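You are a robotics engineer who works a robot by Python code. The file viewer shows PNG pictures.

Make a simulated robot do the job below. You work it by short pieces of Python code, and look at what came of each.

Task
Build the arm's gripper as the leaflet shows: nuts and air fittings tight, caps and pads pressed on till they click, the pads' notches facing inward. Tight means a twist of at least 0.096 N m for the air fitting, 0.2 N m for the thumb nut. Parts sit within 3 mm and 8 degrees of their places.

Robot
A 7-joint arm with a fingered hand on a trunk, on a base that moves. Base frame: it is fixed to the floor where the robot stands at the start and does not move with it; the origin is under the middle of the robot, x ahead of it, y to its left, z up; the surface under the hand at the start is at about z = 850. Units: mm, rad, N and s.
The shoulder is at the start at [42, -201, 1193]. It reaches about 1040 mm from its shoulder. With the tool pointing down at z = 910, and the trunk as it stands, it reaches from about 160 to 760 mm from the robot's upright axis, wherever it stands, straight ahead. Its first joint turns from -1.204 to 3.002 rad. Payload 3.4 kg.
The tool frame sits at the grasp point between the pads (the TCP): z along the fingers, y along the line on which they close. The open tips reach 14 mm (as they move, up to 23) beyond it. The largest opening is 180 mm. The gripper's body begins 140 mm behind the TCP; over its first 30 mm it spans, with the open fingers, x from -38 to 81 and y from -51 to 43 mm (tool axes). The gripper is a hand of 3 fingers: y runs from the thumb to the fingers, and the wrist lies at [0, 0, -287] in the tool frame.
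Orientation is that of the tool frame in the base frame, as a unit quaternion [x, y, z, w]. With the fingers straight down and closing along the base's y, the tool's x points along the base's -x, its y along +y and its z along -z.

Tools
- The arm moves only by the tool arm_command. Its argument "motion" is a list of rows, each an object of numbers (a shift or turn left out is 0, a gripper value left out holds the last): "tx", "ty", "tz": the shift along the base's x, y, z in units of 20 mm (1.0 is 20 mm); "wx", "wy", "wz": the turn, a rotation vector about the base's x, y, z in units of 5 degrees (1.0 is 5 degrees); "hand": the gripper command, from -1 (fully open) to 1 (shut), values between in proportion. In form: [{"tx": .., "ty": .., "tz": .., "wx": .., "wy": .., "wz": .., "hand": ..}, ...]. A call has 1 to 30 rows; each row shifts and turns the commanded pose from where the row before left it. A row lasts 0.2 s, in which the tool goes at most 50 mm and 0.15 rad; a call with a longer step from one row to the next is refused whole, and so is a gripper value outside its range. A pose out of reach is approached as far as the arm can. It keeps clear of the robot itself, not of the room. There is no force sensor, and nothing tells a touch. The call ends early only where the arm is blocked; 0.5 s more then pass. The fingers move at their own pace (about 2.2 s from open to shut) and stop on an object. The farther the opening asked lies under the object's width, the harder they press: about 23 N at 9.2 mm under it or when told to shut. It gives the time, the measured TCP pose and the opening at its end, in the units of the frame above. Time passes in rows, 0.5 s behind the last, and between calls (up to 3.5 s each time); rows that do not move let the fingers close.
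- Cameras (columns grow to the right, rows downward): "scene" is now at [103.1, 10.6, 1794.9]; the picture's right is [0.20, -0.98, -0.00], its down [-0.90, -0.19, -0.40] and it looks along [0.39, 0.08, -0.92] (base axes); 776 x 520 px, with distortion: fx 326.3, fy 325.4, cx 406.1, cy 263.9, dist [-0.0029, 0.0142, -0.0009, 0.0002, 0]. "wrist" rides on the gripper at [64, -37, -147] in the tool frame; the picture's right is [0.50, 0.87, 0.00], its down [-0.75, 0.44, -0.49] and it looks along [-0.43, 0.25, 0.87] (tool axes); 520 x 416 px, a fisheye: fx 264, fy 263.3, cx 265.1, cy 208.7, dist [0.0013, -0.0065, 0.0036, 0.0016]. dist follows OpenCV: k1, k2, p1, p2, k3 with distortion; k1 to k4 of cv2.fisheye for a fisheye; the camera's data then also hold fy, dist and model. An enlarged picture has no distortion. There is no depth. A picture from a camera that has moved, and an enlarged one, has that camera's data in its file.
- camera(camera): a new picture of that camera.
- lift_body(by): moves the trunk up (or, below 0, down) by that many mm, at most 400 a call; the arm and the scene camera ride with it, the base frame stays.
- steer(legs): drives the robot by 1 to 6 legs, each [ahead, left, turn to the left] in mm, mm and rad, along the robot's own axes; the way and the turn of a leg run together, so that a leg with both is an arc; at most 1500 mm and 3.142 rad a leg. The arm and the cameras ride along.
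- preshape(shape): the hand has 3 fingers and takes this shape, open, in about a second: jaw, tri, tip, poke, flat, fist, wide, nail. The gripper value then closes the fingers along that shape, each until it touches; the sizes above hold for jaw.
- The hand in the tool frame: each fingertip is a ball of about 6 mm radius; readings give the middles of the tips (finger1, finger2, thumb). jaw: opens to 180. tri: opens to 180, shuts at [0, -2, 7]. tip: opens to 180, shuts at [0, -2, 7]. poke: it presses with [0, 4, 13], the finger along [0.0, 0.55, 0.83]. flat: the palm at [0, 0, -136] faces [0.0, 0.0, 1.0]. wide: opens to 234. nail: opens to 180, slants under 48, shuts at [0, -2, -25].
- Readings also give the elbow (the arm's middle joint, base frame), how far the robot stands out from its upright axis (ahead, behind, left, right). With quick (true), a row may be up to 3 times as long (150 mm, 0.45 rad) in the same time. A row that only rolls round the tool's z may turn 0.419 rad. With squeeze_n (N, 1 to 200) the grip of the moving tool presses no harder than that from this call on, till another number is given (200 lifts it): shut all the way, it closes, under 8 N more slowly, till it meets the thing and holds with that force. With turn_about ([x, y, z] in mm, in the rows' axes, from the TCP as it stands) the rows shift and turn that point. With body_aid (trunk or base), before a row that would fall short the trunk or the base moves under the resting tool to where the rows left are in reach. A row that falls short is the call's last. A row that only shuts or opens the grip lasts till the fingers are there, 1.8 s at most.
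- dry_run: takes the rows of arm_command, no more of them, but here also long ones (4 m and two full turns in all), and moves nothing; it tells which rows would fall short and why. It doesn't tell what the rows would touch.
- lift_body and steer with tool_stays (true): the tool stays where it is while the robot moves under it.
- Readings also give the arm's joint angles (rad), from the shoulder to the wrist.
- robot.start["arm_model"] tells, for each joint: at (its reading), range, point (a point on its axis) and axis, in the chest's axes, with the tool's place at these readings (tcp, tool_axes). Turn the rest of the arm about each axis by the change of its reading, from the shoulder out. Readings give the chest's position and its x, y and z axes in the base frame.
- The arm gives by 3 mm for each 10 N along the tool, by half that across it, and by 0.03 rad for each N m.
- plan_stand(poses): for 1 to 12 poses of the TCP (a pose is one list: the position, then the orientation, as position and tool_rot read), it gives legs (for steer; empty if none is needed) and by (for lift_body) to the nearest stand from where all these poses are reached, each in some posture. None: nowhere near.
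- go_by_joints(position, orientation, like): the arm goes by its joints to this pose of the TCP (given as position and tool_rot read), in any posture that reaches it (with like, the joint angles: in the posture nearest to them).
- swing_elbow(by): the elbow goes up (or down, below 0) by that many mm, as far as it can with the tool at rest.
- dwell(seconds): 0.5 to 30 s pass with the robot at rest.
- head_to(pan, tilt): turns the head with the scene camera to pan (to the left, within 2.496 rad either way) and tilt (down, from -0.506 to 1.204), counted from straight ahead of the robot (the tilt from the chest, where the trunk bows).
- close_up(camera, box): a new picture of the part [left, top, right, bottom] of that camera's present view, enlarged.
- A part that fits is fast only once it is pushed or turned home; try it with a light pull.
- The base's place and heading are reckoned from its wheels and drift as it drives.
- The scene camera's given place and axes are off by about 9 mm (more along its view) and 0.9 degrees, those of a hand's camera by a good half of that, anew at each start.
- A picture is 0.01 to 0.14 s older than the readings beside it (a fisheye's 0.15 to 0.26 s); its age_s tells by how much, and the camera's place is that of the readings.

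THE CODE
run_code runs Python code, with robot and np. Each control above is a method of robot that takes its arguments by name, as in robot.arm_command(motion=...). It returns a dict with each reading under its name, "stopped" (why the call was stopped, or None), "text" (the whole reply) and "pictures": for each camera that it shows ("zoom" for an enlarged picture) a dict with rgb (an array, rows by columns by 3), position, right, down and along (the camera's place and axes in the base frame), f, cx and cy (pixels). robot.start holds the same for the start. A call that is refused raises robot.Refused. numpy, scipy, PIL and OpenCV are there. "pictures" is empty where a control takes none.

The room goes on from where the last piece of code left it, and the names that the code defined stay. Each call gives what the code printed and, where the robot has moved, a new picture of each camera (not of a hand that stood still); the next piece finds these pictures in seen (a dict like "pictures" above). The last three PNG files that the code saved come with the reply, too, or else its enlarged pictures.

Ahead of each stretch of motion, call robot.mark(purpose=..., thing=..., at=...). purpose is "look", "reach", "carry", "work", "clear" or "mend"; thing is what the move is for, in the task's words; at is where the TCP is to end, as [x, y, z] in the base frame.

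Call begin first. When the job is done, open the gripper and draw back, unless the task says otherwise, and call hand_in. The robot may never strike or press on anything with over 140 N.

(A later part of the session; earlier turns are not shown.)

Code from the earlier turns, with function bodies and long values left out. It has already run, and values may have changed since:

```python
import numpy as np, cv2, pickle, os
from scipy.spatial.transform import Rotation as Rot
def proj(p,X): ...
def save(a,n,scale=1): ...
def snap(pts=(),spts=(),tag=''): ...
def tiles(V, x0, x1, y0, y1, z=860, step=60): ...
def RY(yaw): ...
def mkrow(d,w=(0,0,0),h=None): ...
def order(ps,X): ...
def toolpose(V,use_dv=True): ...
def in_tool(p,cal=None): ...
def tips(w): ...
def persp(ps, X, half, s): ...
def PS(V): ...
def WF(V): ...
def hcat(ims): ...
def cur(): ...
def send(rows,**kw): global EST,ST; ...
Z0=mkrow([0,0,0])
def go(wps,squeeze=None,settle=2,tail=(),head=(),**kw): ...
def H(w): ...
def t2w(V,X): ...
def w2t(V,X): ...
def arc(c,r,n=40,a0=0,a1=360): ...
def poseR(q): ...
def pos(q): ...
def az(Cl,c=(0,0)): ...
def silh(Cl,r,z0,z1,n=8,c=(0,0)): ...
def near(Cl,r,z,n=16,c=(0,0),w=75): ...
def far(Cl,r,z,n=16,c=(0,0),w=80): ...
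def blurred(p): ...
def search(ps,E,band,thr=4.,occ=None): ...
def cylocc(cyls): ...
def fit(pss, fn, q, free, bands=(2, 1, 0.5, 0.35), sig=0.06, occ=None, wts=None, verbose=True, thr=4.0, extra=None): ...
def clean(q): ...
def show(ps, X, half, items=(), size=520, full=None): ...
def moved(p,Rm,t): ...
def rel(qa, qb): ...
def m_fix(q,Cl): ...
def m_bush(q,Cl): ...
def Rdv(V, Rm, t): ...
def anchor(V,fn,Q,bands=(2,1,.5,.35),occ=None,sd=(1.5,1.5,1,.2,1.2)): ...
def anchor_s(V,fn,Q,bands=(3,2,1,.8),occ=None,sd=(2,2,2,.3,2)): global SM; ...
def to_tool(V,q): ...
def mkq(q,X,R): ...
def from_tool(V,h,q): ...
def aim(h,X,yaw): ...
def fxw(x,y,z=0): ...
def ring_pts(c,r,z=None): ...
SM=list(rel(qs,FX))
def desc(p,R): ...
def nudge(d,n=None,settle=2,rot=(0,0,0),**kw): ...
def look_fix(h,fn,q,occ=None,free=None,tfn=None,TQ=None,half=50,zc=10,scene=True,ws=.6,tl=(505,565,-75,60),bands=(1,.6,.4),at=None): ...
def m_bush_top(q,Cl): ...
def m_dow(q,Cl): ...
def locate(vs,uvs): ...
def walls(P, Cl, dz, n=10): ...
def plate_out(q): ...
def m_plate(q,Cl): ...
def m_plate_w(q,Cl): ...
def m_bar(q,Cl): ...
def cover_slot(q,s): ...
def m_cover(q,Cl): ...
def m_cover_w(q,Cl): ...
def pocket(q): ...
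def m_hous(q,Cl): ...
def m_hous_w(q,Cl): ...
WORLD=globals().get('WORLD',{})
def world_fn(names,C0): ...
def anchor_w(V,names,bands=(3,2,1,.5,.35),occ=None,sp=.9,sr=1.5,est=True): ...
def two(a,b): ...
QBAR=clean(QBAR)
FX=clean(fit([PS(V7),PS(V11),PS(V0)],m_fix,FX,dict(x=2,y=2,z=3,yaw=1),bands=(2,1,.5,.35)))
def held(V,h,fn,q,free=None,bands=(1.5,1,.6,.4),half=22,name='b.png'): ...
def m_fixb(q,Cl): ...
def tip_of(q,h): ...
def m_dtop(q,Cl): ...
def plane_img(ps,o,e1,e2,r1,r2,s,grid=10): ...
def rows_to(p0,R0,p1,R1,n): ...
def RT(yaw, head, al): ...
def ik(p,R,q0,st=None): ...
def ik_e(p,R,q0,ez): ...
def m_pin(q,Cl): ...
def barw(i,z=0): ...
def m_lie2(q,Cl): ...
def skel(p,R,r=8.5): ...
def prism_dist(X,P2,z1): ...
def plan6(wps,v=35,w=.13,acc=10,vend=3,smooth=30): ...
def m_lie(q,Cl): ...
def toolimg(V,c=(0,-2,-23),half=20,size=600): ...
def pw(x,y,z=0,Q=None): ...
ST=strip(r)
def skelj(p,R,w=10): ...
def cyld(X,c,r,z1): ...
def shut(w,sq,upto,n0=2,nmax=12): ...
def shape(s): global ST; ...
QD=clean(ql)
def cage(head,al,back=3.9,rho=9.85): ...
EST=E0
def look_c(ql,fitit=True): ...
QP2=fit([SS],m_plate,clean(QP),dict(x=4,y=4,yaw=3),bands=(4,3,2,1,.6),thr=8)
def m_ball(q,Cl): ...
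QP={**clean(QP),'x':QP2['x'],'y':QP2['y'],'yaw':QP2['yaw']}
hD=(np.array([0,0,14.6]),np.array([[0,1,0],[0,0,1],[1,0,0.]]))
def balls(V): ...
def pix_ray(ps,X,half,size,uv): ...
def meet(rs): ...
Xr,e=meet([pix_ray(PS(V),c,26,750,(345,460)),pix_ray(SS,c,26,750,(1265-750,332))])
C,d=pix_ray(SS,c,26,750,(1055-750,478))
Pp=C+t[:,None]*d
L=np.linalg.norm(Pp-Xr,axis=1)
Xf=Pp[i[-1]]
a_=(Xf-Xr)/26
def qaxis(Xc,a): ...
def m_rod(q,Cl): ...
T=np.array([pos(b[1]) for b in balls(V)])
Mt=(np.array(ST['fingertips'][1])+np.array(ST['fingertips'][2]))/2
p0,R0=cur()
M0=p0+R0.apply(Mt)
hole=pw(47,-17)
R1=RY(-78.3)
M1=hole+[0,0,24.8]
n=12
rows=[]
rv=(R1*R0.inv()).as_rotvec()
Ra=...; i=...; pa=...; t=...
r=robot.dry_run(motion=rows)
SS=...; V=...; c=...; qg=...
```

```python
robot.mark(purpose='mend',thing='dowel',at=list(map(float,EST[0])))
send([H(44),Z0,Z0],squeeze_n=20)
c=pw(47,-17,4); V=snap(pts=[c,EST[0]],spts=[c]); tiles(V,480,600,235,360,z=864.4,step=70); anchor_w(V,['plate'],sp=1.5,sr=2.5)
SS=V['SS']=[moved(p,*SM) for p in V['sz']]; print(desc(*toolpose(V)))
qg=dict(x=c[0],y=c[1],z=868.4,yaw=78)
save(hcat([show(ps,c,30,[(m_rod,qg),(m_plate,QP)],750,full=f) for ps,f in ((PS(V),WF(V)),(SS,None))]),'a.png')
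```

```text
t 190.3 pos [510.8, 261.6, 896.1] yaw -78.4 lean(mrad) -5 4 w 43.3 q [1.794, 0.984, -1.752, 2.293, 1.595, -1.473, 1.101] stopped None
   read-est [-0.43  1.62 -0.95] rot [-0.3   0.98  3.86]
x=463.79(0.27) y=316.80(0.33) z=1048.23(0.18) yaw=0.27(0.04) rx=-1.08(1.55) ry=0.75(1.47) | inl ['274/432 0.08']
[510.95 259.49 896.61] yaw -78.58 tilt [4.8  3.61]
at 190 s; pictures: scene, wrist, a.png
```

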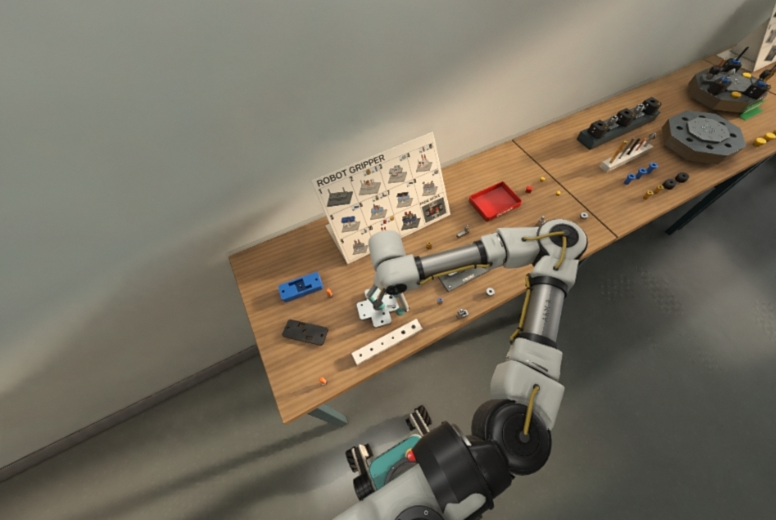

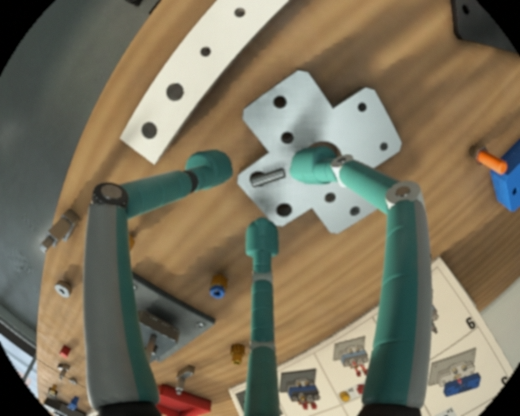

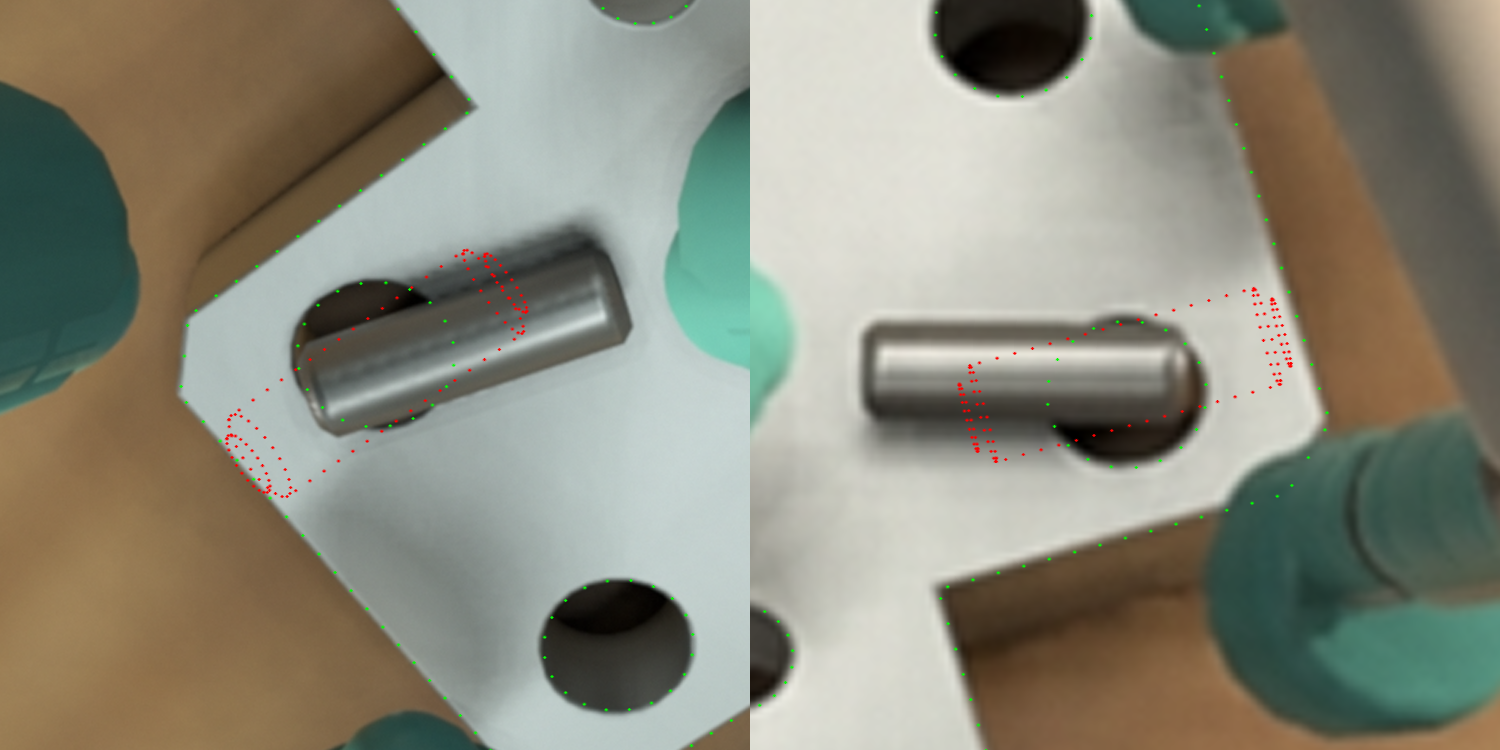

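```python
c=pw(39.5,-15,4)
QD=fit([PS(V)],m_lie,dict(x=c[0],y=c[1],z=868.4,yaw=91),dict(x=3,y=3,z=.1,yaw=8),bands=(2,1.5,1,.6,.4))
Q2=fit([SS],m_lie,clean(QD),dict(x=3,y=3,z=.1,yaw=8),bands=(1.5,1,.6),thr=8)
qs=fit([SS],m_plate,clean(QP),dict(x=4,y=4,yaw=1),bands=(2,1,.6),thr=8); print(clean(QP))
dax=poseR(QD)[:,0]; hole=pw(47,-17); rel_=(hole-pos(QD))@poseR(QD); print('hole in dowel frame',rel_, 'l',13+rel_[0]+np.sqrt(6.4**2-rel_[1]**2))
save(hcat([show(ps,pos(QD),20,[(m_rod,QD),(m_plate,QP)],750,full=f) for ps,f in ((PS(V),WF(V)),(SS,None))]),'a.png')
V2=snap(pts=[t2w(V,T) for T in tips(44)]); ims=[]
for T in tips(44):
    pp=[in_tool(V2['w'])]+order([in_tool(p) for p in V2['wz']],T); im=persp(pp,T,14,14)[0]; cv2.circle(im,(196,196),84,(255,0,0),1); ims.append(im)
save(hcat(ims),'b.png'); print(ST['fingertips'],tips(44))
```

```text
x=514.48(0.10) y=262.79(0.12) z=868.40(0.10) yaw=91.85(0.76) | inl ['13/52 0.08']
x=514.54(0.12) y=262.79(0.11) z=868.40(0.10) yaw=92.43(0.78) | inl ['9/52 0.08']
x=537.25(0.03) y=298.78(0.02) yaw=-101.68(0.03) | inl ['245/432 0.10']
{'x': np.float64(536.9953465054862), 'y': np.float64(298.722398947024), 'z': np.float64(864.4271310125773), 'yaw': np.float64(-101.88851402937377), 'a': 27.95, 'b': 64.95, 'ch': 5, 'w': 28.95, 'f': 61.95, 'k': 61.95, 'dx': 11, 'ox': 47, 'oy': 17, 'fx': -47, 'fy': 18, 'fr': np.float64(3.443212213557252), 'h': 14}
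hole in dowel frame [-6.43  4.01 -3.97] l 11.558354730500131
[[24.6, 14.4, 6.6], [-24.0, 13.9, 8.4], [-0.2, -27.8, 7.5]] [[ 24.25  14.     7.  ]
 [-24.25  14.     7.  ]
 [  0.   -28.     7.  ]]
at 190 s; pictures: a.png, b.png
```

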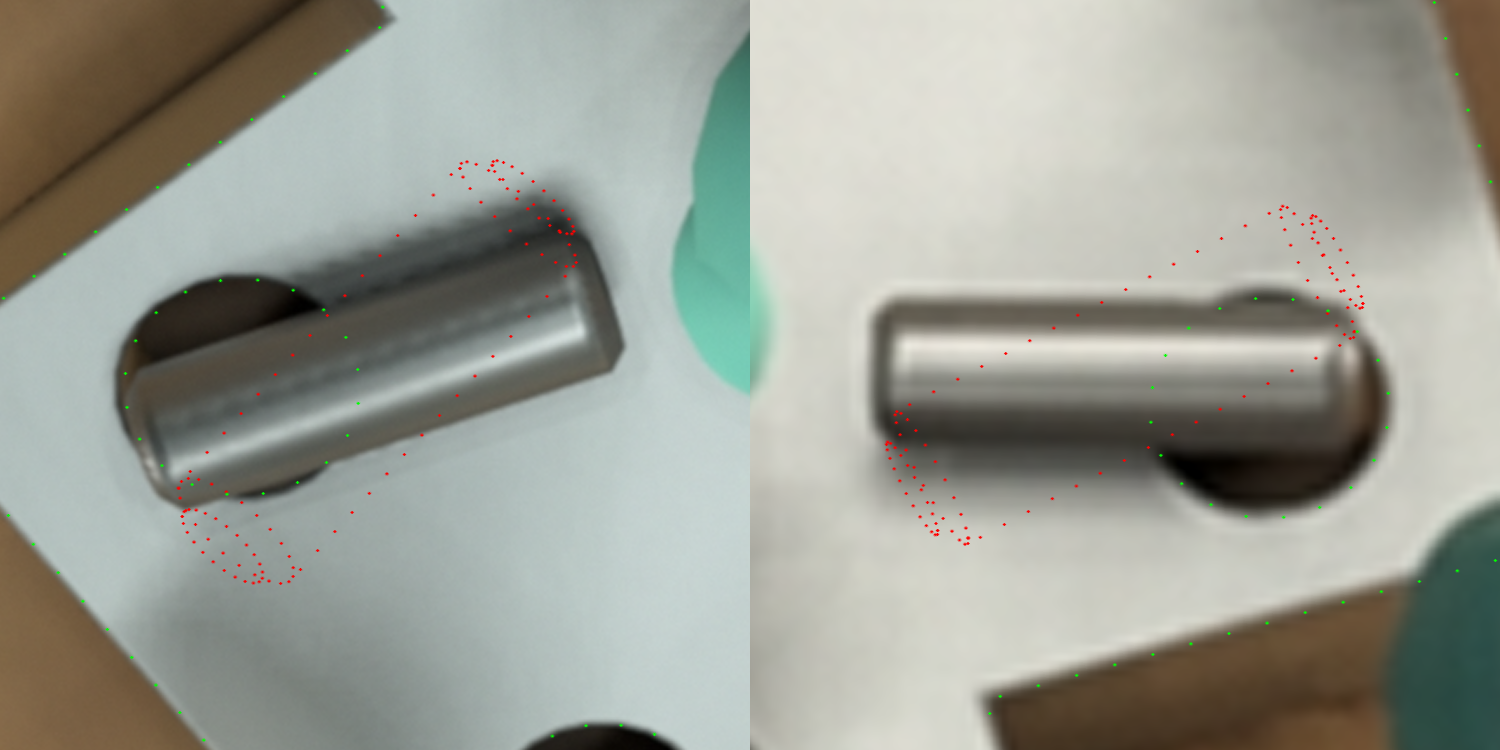

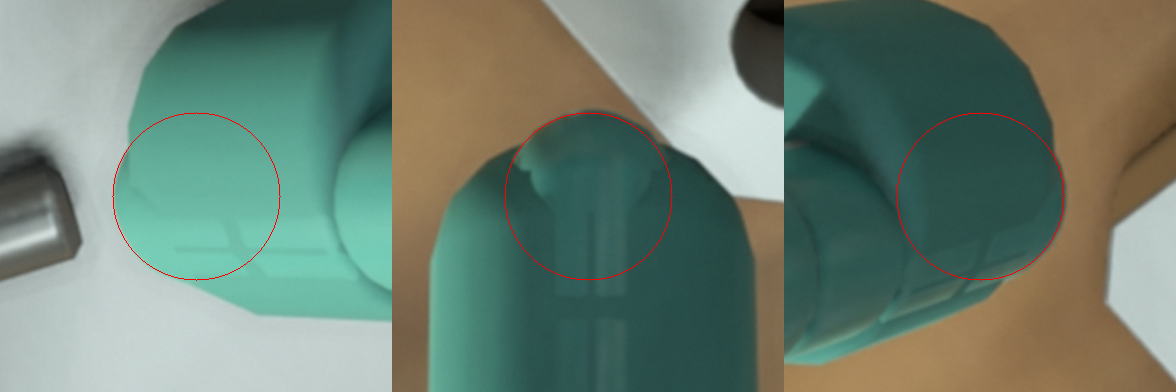

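```python
QP={**clean(QP),'x':qs['x'],'y':qs['y'],'yaw':qs['yaw']}; WORLD['plate']=(WORLD['plate'][0],QP); V['dv']=None; anchor_w(V,['plate'],sp=1.5,sr=2.5)
QD=fit([PS(V)],m_lie,dict(x=514.6,y=263.4,z=868.4,yaw=64),dict(x=3,y=3,z=.1,yaw=8),bands=(2,1.5,1,.6,.4))
Q2=fit([SS],m_lie,clean(QD),dict(x=3,y=3,z=.1,yaw=8),bands=(1.5,1,.6),thr=8)
dax=poseR(QD)[:,0]; hole=pw(47,-17); rel_=(hole-pos(QD))@poseR(QD); print('hole in dowel frame',rel_, 'l',13+rel_[0]+np.sqrt(6.4**2-rel_[1]**2))
save(hcat([show(ps,pos(QD),20,[(m_rod,QD),(m_plate,QP)],750,full=f) for ps,f in ((PS(V),WF(V)),(SS,None))]),'a.png'); print(EST[0])
```

```text
x=463.59(0.27) y=316.91(0.32) z=1048.23(0.18) yaw=0.10(0.04) rx=-0.82(1.55) ry=0.72(1.45) | inl ['282/432 0.09']
x=514.75(0.06) y=263.06(0.06) z=868.40(0.10) yaw=60.41(0.40) | inl ['35/52 0.06']
x=514.86(0.07) y=263.22(0.07) z=868.40(0.10) yaw=61.25(0.41) | inl ['34/52 0.08']
hole in dowel frame [-7.78 -0.21 -3.98] l 11.618662818552004
[511.31 259.48 896.62]
at 190 s; pictures: a.png
```

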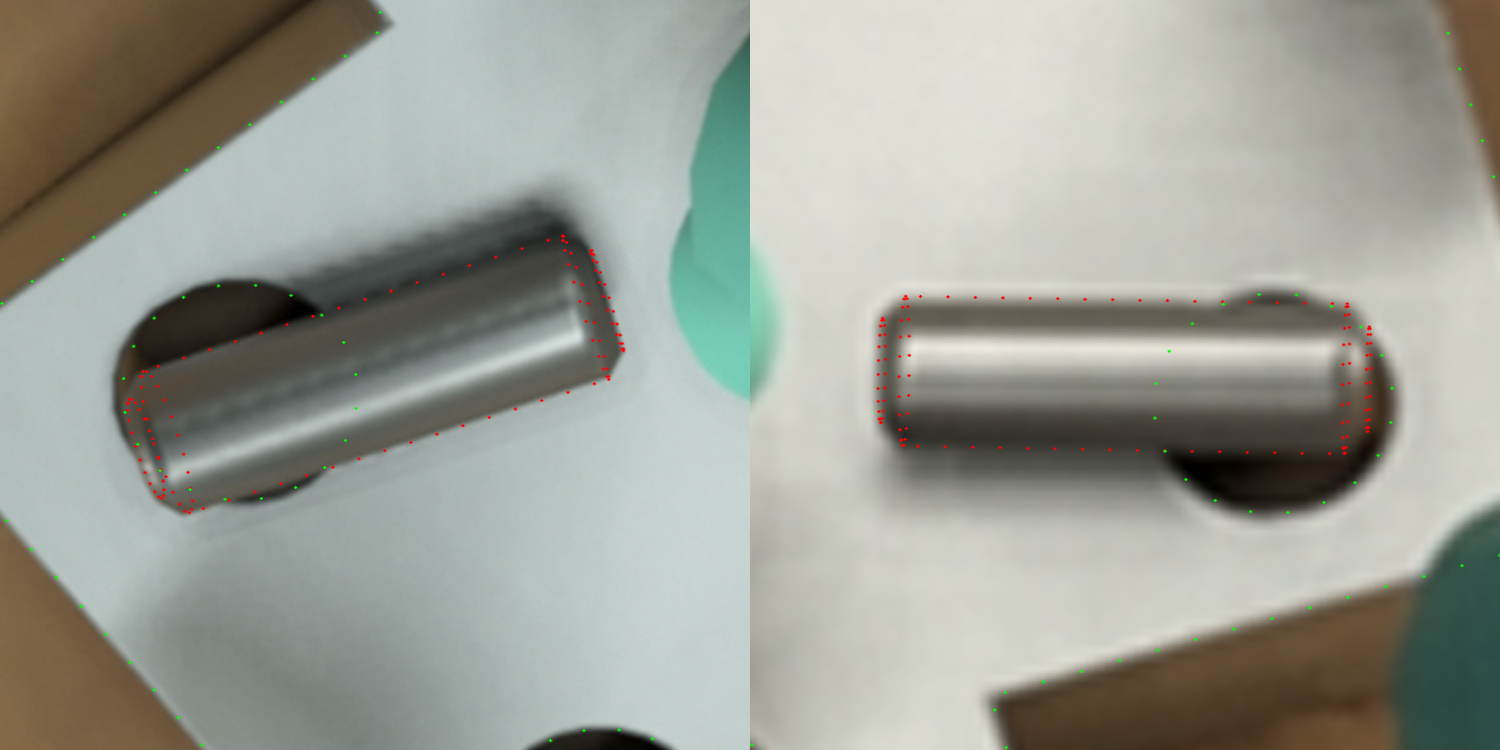

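```python
piv=hole+dax*6.45+poseR(QD)[:,1]*0.2; TH=np.array([0,-28,7.]); YW=-50
def thumb_at(x,z): return piv-dax*x+[0,0,z]-RY(YW).apply(TH)
g=thumb_at(8.5,17.0); print(g)
robot.mark(purpose='mend',thing='dowel',at=list(map(float,g)))
go([[g[0],g[1],895],g],yaw=YW,v=12,acc=5,vend=2,ywin=(0,.85),rnd=6,settle=3)
def look_t(q,half=24):
    c=pos(QD); V=snap(pts=[c,c-dax*12],spts=[c]); tiles(V,480,600,235,360,z=864.4,step=70); anchor_w(V,['plate'],sp=1.5,sr=2.5)
    SS=V['SS']=[moved(p,*SM) for p in V['sz']]; print(desc(*toolpose(V)),ST['fingertips']); b=t2w(V,TH); e=(b-piv)@poseR(QD); print('thumb: rear %.2f left %.2f up %.2f'%(-e[0],e[1],e[2]))
    save(hcat([show(ps,c-dax*5,half,[(m_rod,q),(m_ball,dict(x=b[0],y=b[1],z=b[2]))],750,full=f) for ps,f in ((PS(V),WF(V)),(SS,None))]),'a.png'); return V
V=look_t(QD)
```

```text
[531.35 272.51 888.43]
t 192.5 pos [530.5, 275.1, 888.5] yaw -49.9 lean(mrad) 1 -7 w 43.3 q [1.758, 0.922, -1.74, 2.232, 1.571, -1.477, 0.607] stopped None
   read-est [-0.85  2.59  0.07] rot [-7.13 -1.09  1.71]
x=457.23(0.24) y=305.10(0.30) z=1040.99(0.18) yaw=0.00(0.04) rx=0.81(1.50) ry=-0.65(1.39) | inl ['246/432 0.09']
[530.53 272.71 888.37] yaw -49.94 tilt [-6.46 -2.28] [[24.6, 14.4, 6.6], [-24.0, 13.9, 8.4], [-0.2, -27.8, 7.5]]
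thumb: rear 8.77 left 0.75 up 17.01
at 192 s; pictures: scene, wrist, a.png
```

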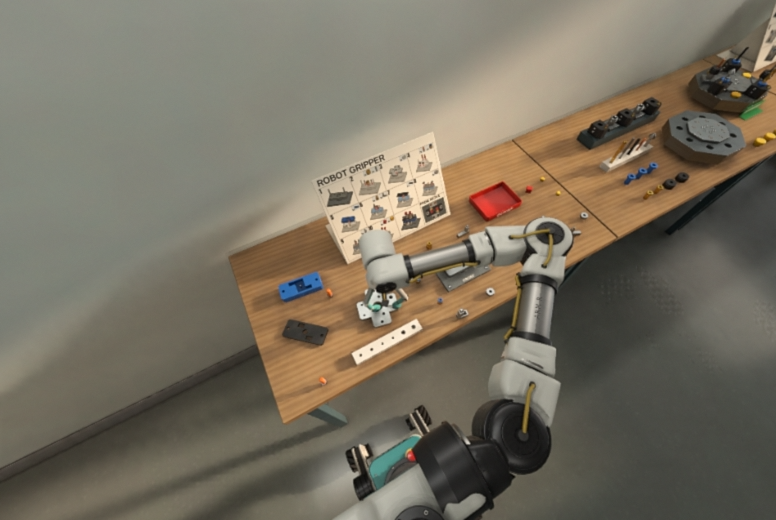

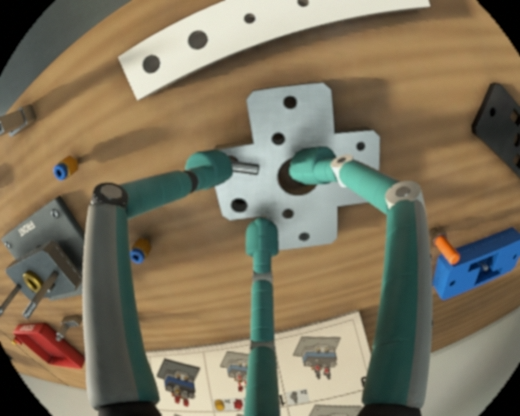

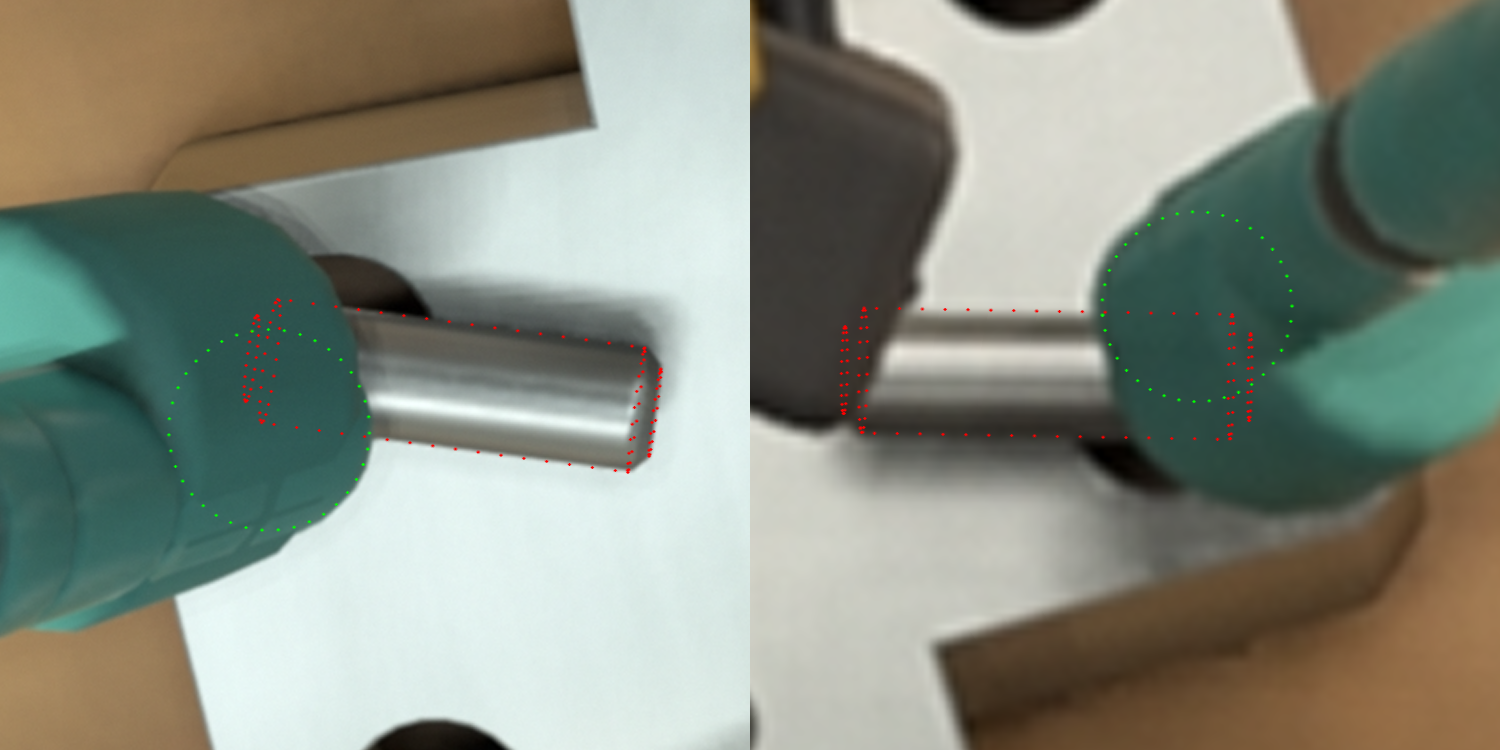

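```python
def thumb_now(): return EST[0]+EST[1].apply(TH)
def tpath(pts):
    b=thumb_now(); rows=[]
    for x,z in pts:
        n=piv-dax*x+[0,0,z]; rows.append(mkrow(n-b)); b=n
    return rows
rows=tpath([(8.5,15.6),(8.5,14),(9.2,12.6),(9.9,11.2),(10.6,9.9),(11.2,8.7),(11.7,7.7),(12.0,6.9)])
robot.mark(purpose='mend',thing='dowel',at=list(map(float,thumb_at(12,6.9))))
send(rows+[Z0]*3)
def qtilt(phi,l=10.6):
    f=np.radians(phi); t=dax*np.cos(f)+np.array([0,0,np.sin(f)]); n=-dax*np.sin(f)+np.array([0,0,np.cos(f)]); return qaxis(piv+t*(13-l)+4*n,t)
V=look_t(qtilt(52))
```

```text
t 194.9 pos [530.0, 270.4, 879.6] yaw -49.8 lean(mrad) 3 -8 w 44.1 q [1.754, 0.929, -1.766, 2.236, 1.548, -1.454, 0.606] stopped None
   read-est [0.41 0.87 1.34] rot [-1.52 -0.61  2.42]
x=458.03(0.23) y=296.62(0.29) z=1030.88(0.19) yaw=0.07(0.04) rx=0.78(1.52) ry=0.65(1.37) | inl ['241/432 0.09']
[530.49 269.28 878.66] yaw -49.90 tilt [-6.13 -1.92] [[24.6, 14.4, 6.6], [-24.6, 15.3, 7.5], [-0.2, -27.8, 7.5]]
thumb: rear 11.78 left -0.93 up 7.30
at 195 s; pictures: scene, wrist, a.png
```

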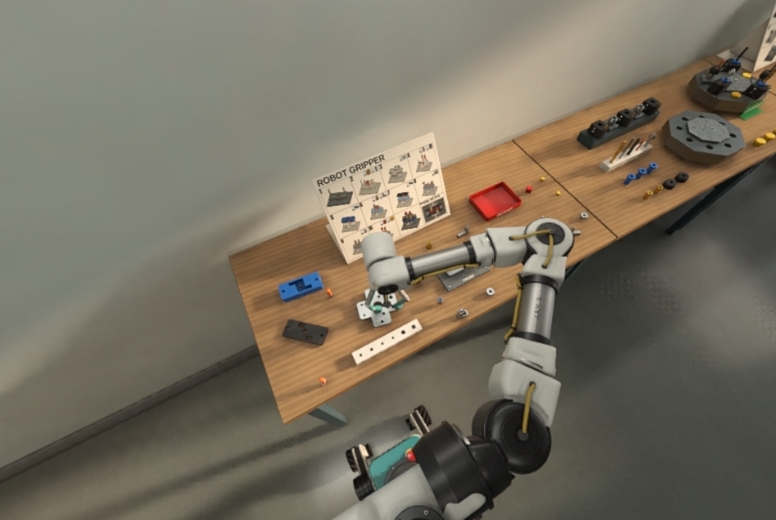

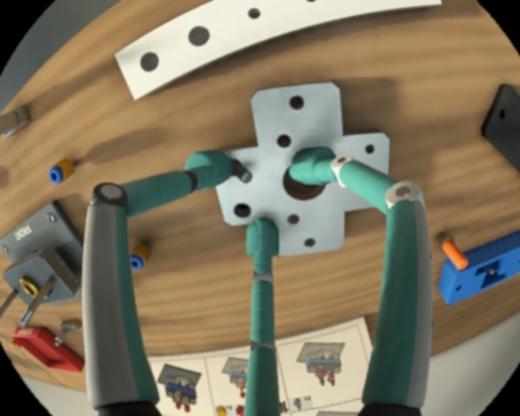

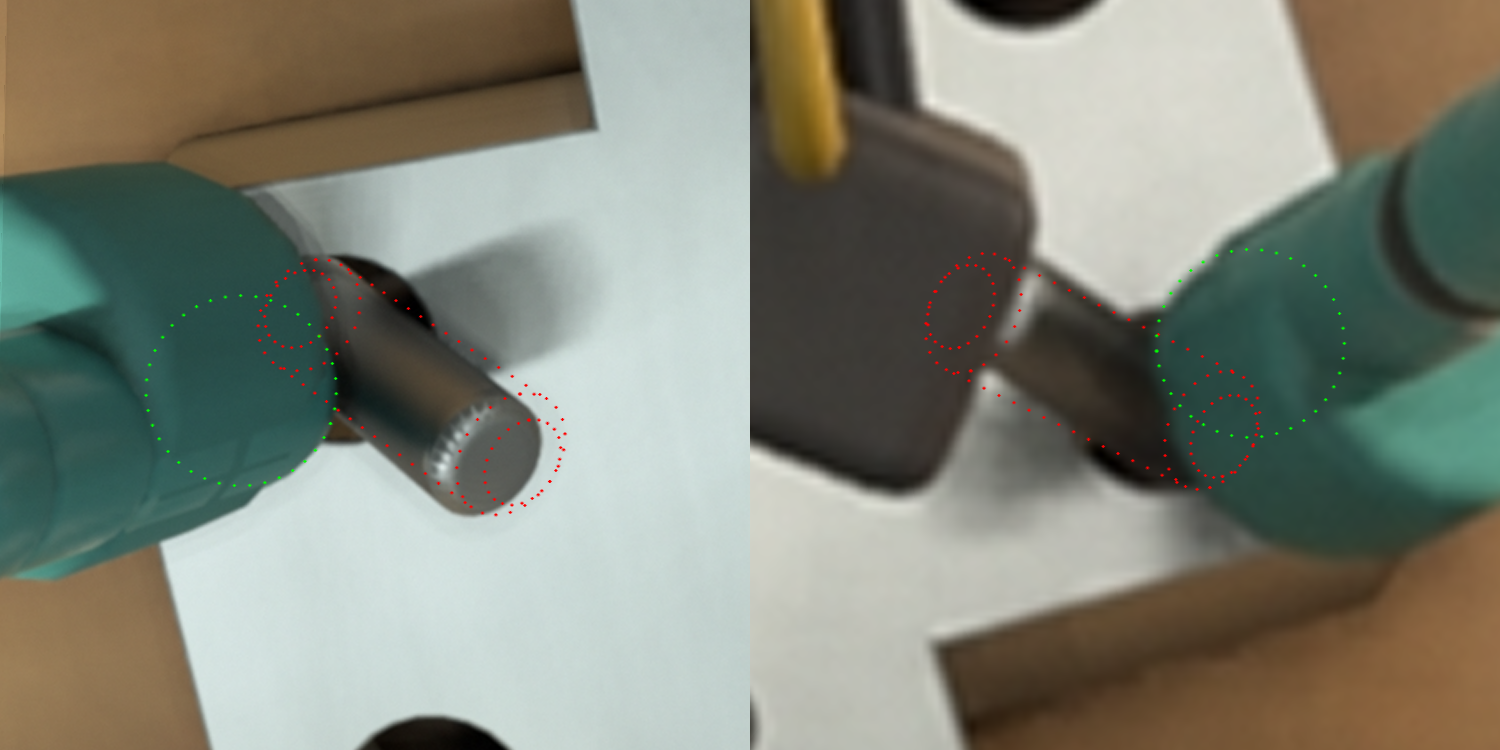

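```python
g=np.r_[hole[:2],878.5]
robot.mark(purpose='mend',thing='dowel',at=list(map(float,g)))
go([EST[0]-dax*6,g],yaw=-50,v=5,acc=1.5,vend=2,rnd=4,settle=3)
qg=qaxis(hole-[0,0,1],np.array([1e-4,0,1.]))
V=look_t(qg)
```

```text
t 197.3 pos [510.7, 258.7, 877.5] yaw -49.9 lean(mrad) 3 3 w 44.5 q [1.752, 0.995, -1.765, 2.302, 1.538, -1.454, 0.607] stopped None
   read-est [-0.39  2.5  -1.  ] rot [ 2.78 -3.5   1.71]
x=435.83(0.19) y=286.65(0.34) z=1031.00(0.21) yaw=-0.18(0.05) rx=0.12(1.63) ry=0.84(1.23) | inl ['260/432 0.09']
[511.95 257.55 878.4 ] yaw -49.66 tilt [ 2.27 -5.73] [[24.6, 14.4, 6.6], [-24.7, 15.1, 6.8], [-0.2, -27.8, 7.5]]
thumb: rear 31.11 left 9.29 up 6.81
at 197 s; pictures: scene, wrist, a.png
```

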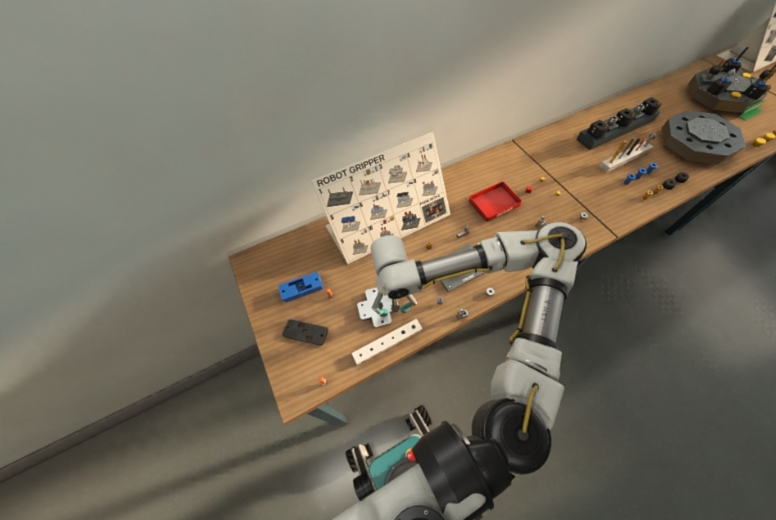

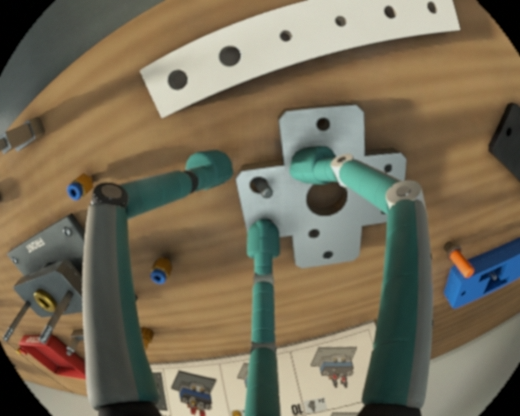

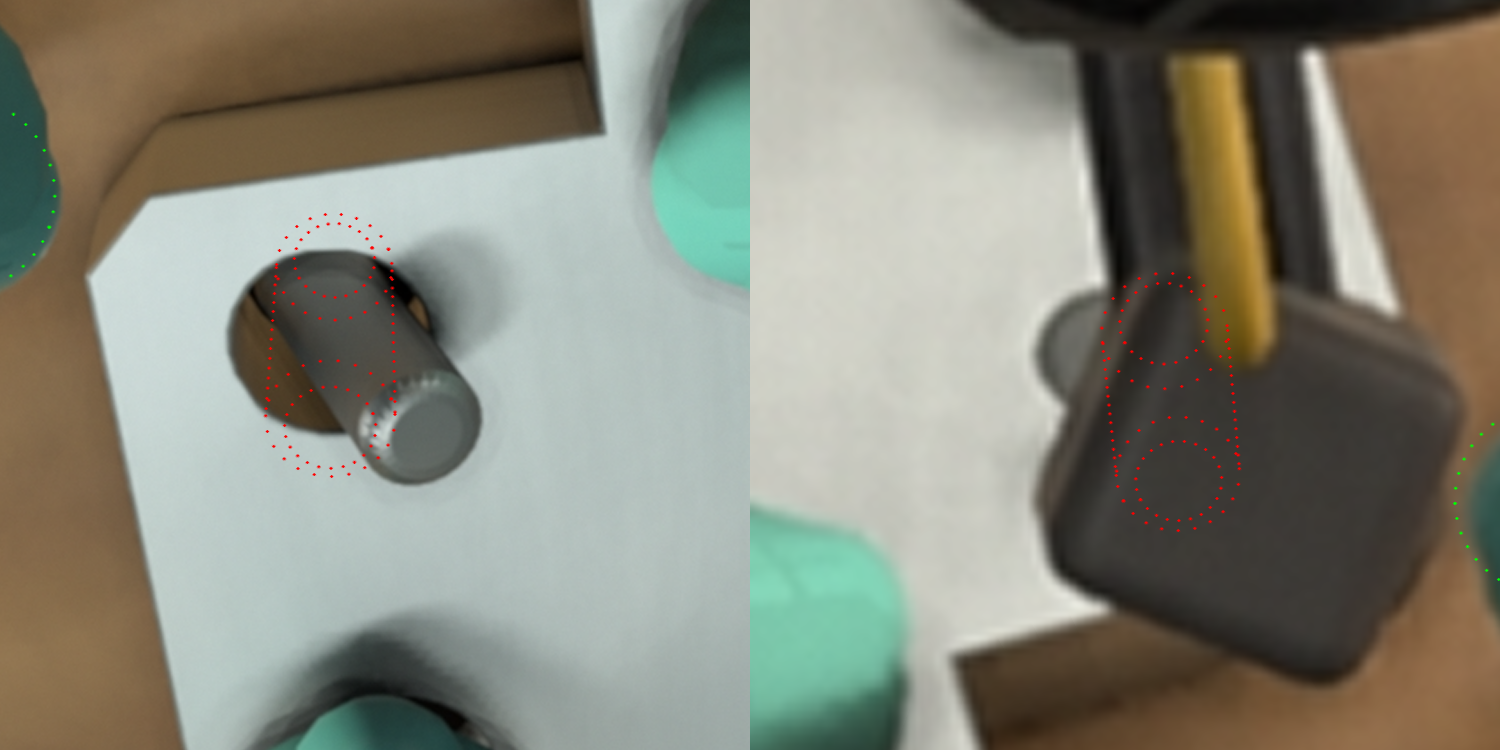

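```python
def m_dt(q,Cl): return np.vstack([arc((0,0,0),2.75,20),silh(Cl,4,-15,-2.5,14),far(Cl,4,-1.2,10,w=85)])
q0=dict(x=hole[0]+5.5*np.cos(1.1),y=hole[1]+5.5*np.sin(1.1),z=876,yaw=0,rx=-300*np.sin(1.1),ry=300*np.cos(1.1))
qd=fit([PS(V)],m_dt,q0,dict(x=2,y=2,z=.3,rx=80,ry=80),bands=(2,1.5,1,.6,.4))
a_=poseR(qd)[:,2]; foot=tip_of(qd,26); print('lean',np.degrees(np.arccos(a_[2])),'az',np.degrees(np.arctan2(a_[1],a_[0])),'foot',foot,foot-hole)
save(show(PS(V),pos(qd),18,[(m_dt,qd)],700,full=WF(V)),'a.png')
```

```text
x=514.08(0.17) y=261.57(0.09) z=876.00(0.29) rx=-292.70(9.91) ry=169.63(29.32) | inl ['43/58 0.05']
lean 19.383526543249094 az 59.90629515991934 foot [509.75 254.11 851.48] [ -1.33  -2.09 -12.95]
at 197 s; pictures: a.png
```

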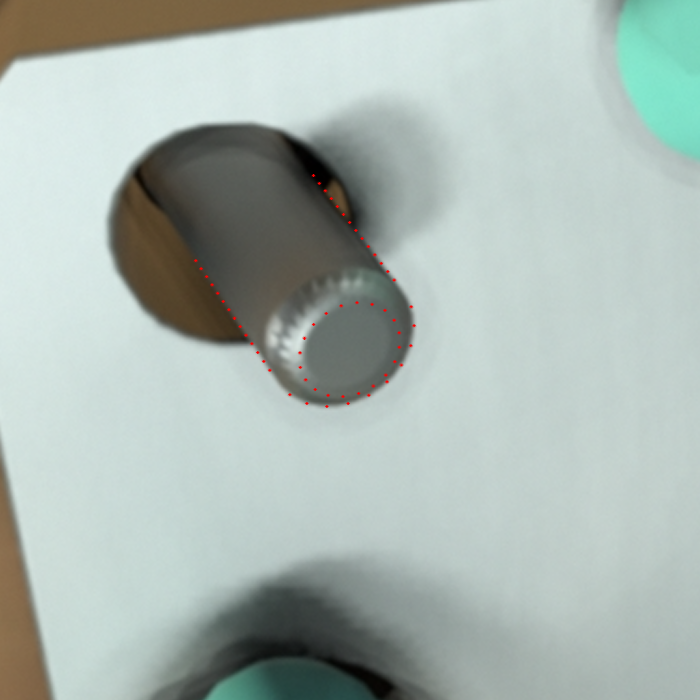

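```python
g=np.r_[(hole-dax*1.8)[:2],878.3]
robot.mark(purpose='mend',thing='dowel',at=list(map(float,g)))
go([g],yaw=-90,v=30,acc=12,vend=6,width=27,settle=3,squeeze=20)
def look_d(q,fitit=True):
    c=pos(q); V=snap(pts=[c,EST[0]-[0,0,7]],spts=[c]); tiles(V,480,600,235,360,z=864.4,step=70); anchor_w(V,['plate'],sp=1.5,sr=2.5)
    SS=V['SS']=[moved(p,*SM) for p in V['sz']]; print(desc(*toolpose(V)),ST['fingertips'],EST[0]-hole)
    if fitit: q=fit([PS(V)],m_dt,clean(q),dict(x=2,y=2,z=.3,rx=80,ry=80),bands=(1.5,1,.6,.4))
    save(hcat([show(ps,c-[0,0,5],22,[(m_dt,q)],750,full=f) for ps,f in ((PS(V),WF(V)),(SS,None))]),'a.png'); return V,q
V,qd=look_d(qd); print(EST[0]-g)
```

```text
t 199.6 pos [507.7, 255.0, 879.4] yaw -90.2 lean(mrad) 0 3 w 28.1 q [1.744, 1.004, -1.756, 2.304, 1.541, -1.461, 1.304] stopped None
   read-est [-2.5   0.37  1.1 ] rot [ 2.83 -0.   -2.83]
x=466.99(0.30) y=320.74(0.31) z=1032.75(0.18) yaw=0.35(0.04) rx=-2.83(1.58) ry=0.71(1.77) | inl ['241/432 0.09']
[509.12 255.88 878.69] yaw -90.42 tilt [ 6.91 -0.19] [[16.7, 9.8, 7.0], [-18.7, 10.5, 7.2], [-0.1, -20.5, 6.8]] [-1.97 -0.31 14.27]
x=513.24(0.14) y=261.42(0.17) z=876.00(0.30) rx=-269.21(23.70) ry=149.74(69.68) | inl ['22/58 0.09']
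[-1.08  1.25  0.39]
at 200 s; pictures: scene, wrist, a.png
```

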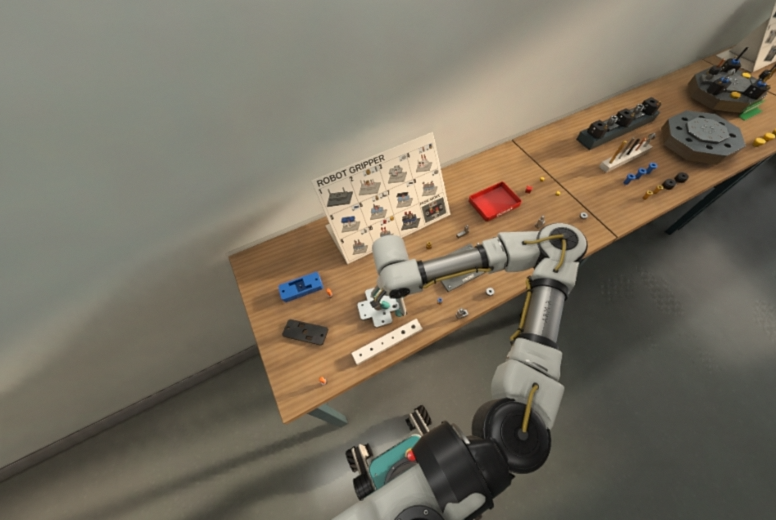

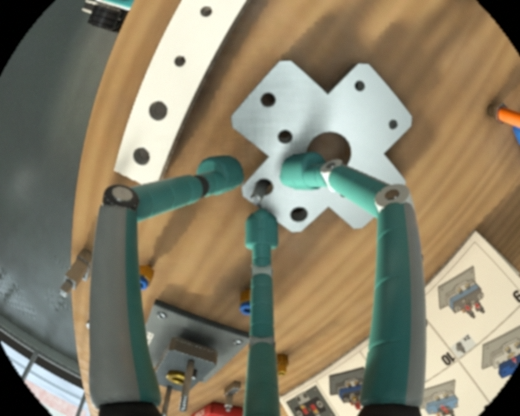

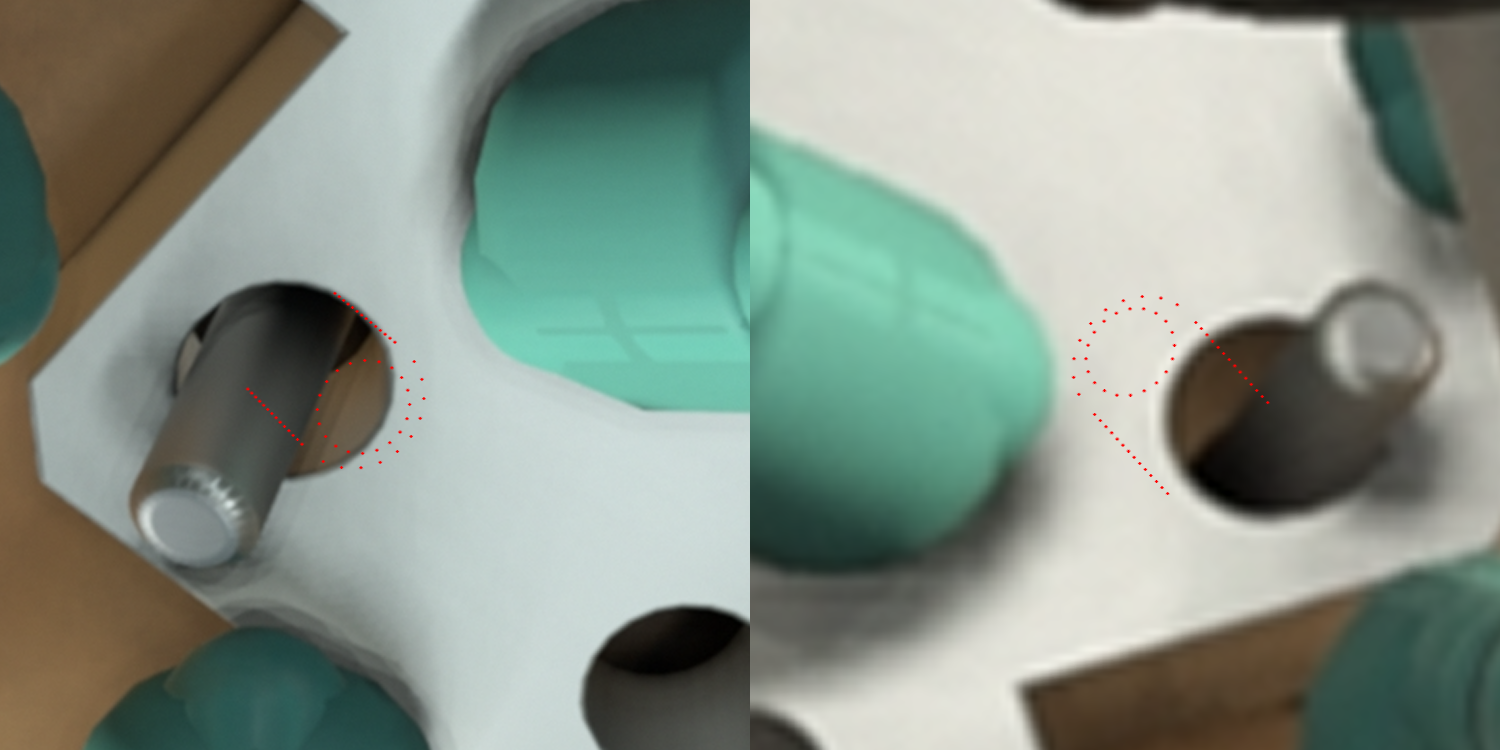

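```python
SS=V['SS']; az_=np.radians(250)
q0=dict(x=hole[0]+6*np.cos(az_),y=hole[1]+6*np.sin(az_),z=876,yaw=0,rx=-338*np.sin(az_),ry=338*np.cos(az_))
qd=fit([PS(V),SS],m_dt,q0,dict(x=2,y=2,z=.5,rx=80,ry=80),bands=(2,1.5,1,.6,.4),wts=[1,.6])
a_=poseR(qd)[:,2]; foot=tip_of(qd,26); print('lean',np.degrees(np.arccos(a_[2])),'az',np.degrees(np.arctan2(a_[1],a_[0])),'foot',foot,foot-hole)
cz=pos(qd)-a_*(qd['z']-871)/a_[2]; print('axis at ball height',cz,cz-hole,cz-EST[0])
save(hcat([show(ps,pos(qd)-[0,0,5],18,[(m_dt,qd)],600,full=f) for ps,f in ((PS(V),WF(V)),(SS,None))]),'a.png')
```

```text
x=508.23(0.12) y=249.76(0.23) z=876.02(0.43) rx=309.01(31.86) ry=-131.98(9.36) | inl ['47/58 0.06', '9/58 0.13']
lean 19.252464722335883 az -113.12716802679833 foot [511.59 257.65 851.47] [  0.51   1.45 -12.96]
axis at ball height [508.91 251.37 871.  ] [-2.17 -4.82  6.57] [-0.21 -4.51 -7.69]
at 200 s; pictures: a.png
```

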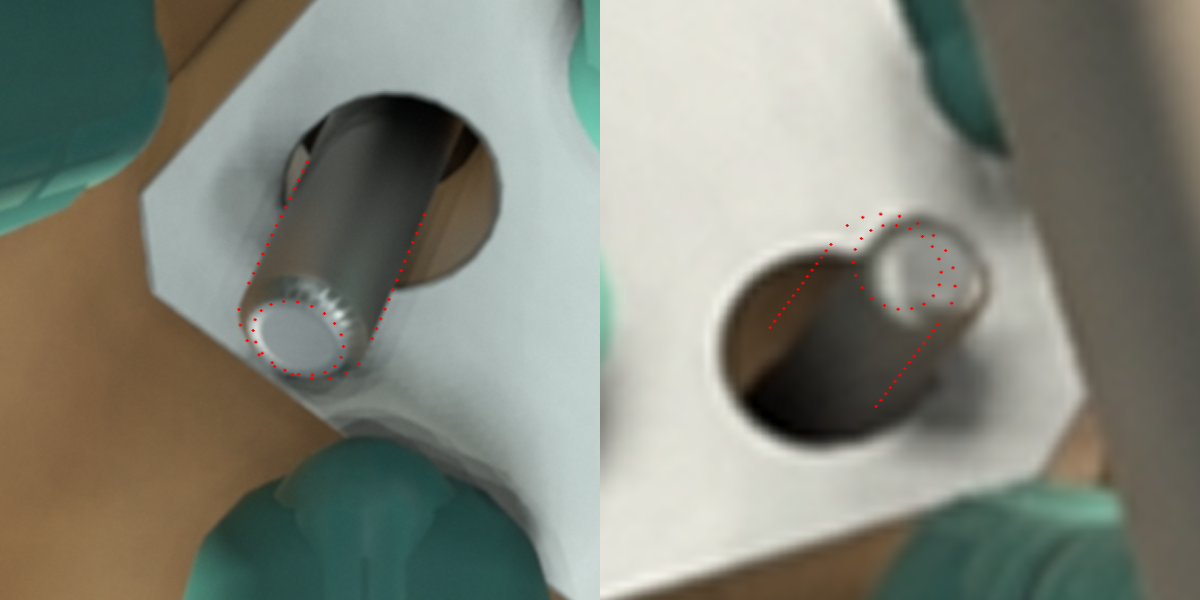

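```python
c=pos(qd); V=snap(pts=[c,EST[0]-[0,0,7]],spts=[c,pw(0,0),pw(0,45),pw(0,-45),pw(-45,0),fxw(0,0),barw(2),barw(4)]); tiles(V,480,600,235,360,z=864.4,step=70); tiles(V,400,445,210,420,z=866,step=70)
SS=V['SS']=[moved(p,*SM) for p in V['sz']]
qs=fit([SS],m_plate,clean(QP),dict(x=4,y=4,yaw=1),bands=(3,2,1,.6),thr=8); print(QP['x'],QP['y'],QP['yaw'])
qs2=fit([SS],m_bar,clean(QBAR),dict(x=4,y=4,yaw=1),bands=(3,2,1,.6),thr=8); print(clean(QBAR))
qs3=fit([SS],m_fixb,clean(FX),dict(x=4,y=4,yaw=1),bands=(3,2,1,.6),thr=8); print(FX['x'],FX['y'],FX['yaw'])
print(ST['chest position'],ST['robot x, y, heading'],ST['head pan, tilt'])
save(show(SS,pw(10,0),80,[(m_plate,QP)],900),'a.png')
```

```text
x=535.98(0.03) y=296.75(0.02) yaw=-101.27(0.03) | inl ['211/432 0.10']
537.251163966032 298.77934665661354 -101.68259381293778
x=422.67(0.03) y=322.51(0.03) yaw=0.37(0.03) | inl ['144/144 0.08']
{'x': np.float64(422.119482803552), 'y': np.float64(322.7314349526529), 'z': np.float64(866.5204023255785), 'yaw': np.float64(0.40562612932687847)}
x=535.00(0.06) y=-6.84(0.08) yaw=-0.18(0.07) | inl ['39/264 0.10']
534.6276660249116 -6.639959780902004 0.31118289401913646
[65.1, 447.7, 1192.2] [36.1, 454.0, 0.002] [-0.499, 1.03]
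at 200 s; pictures: a.png
```

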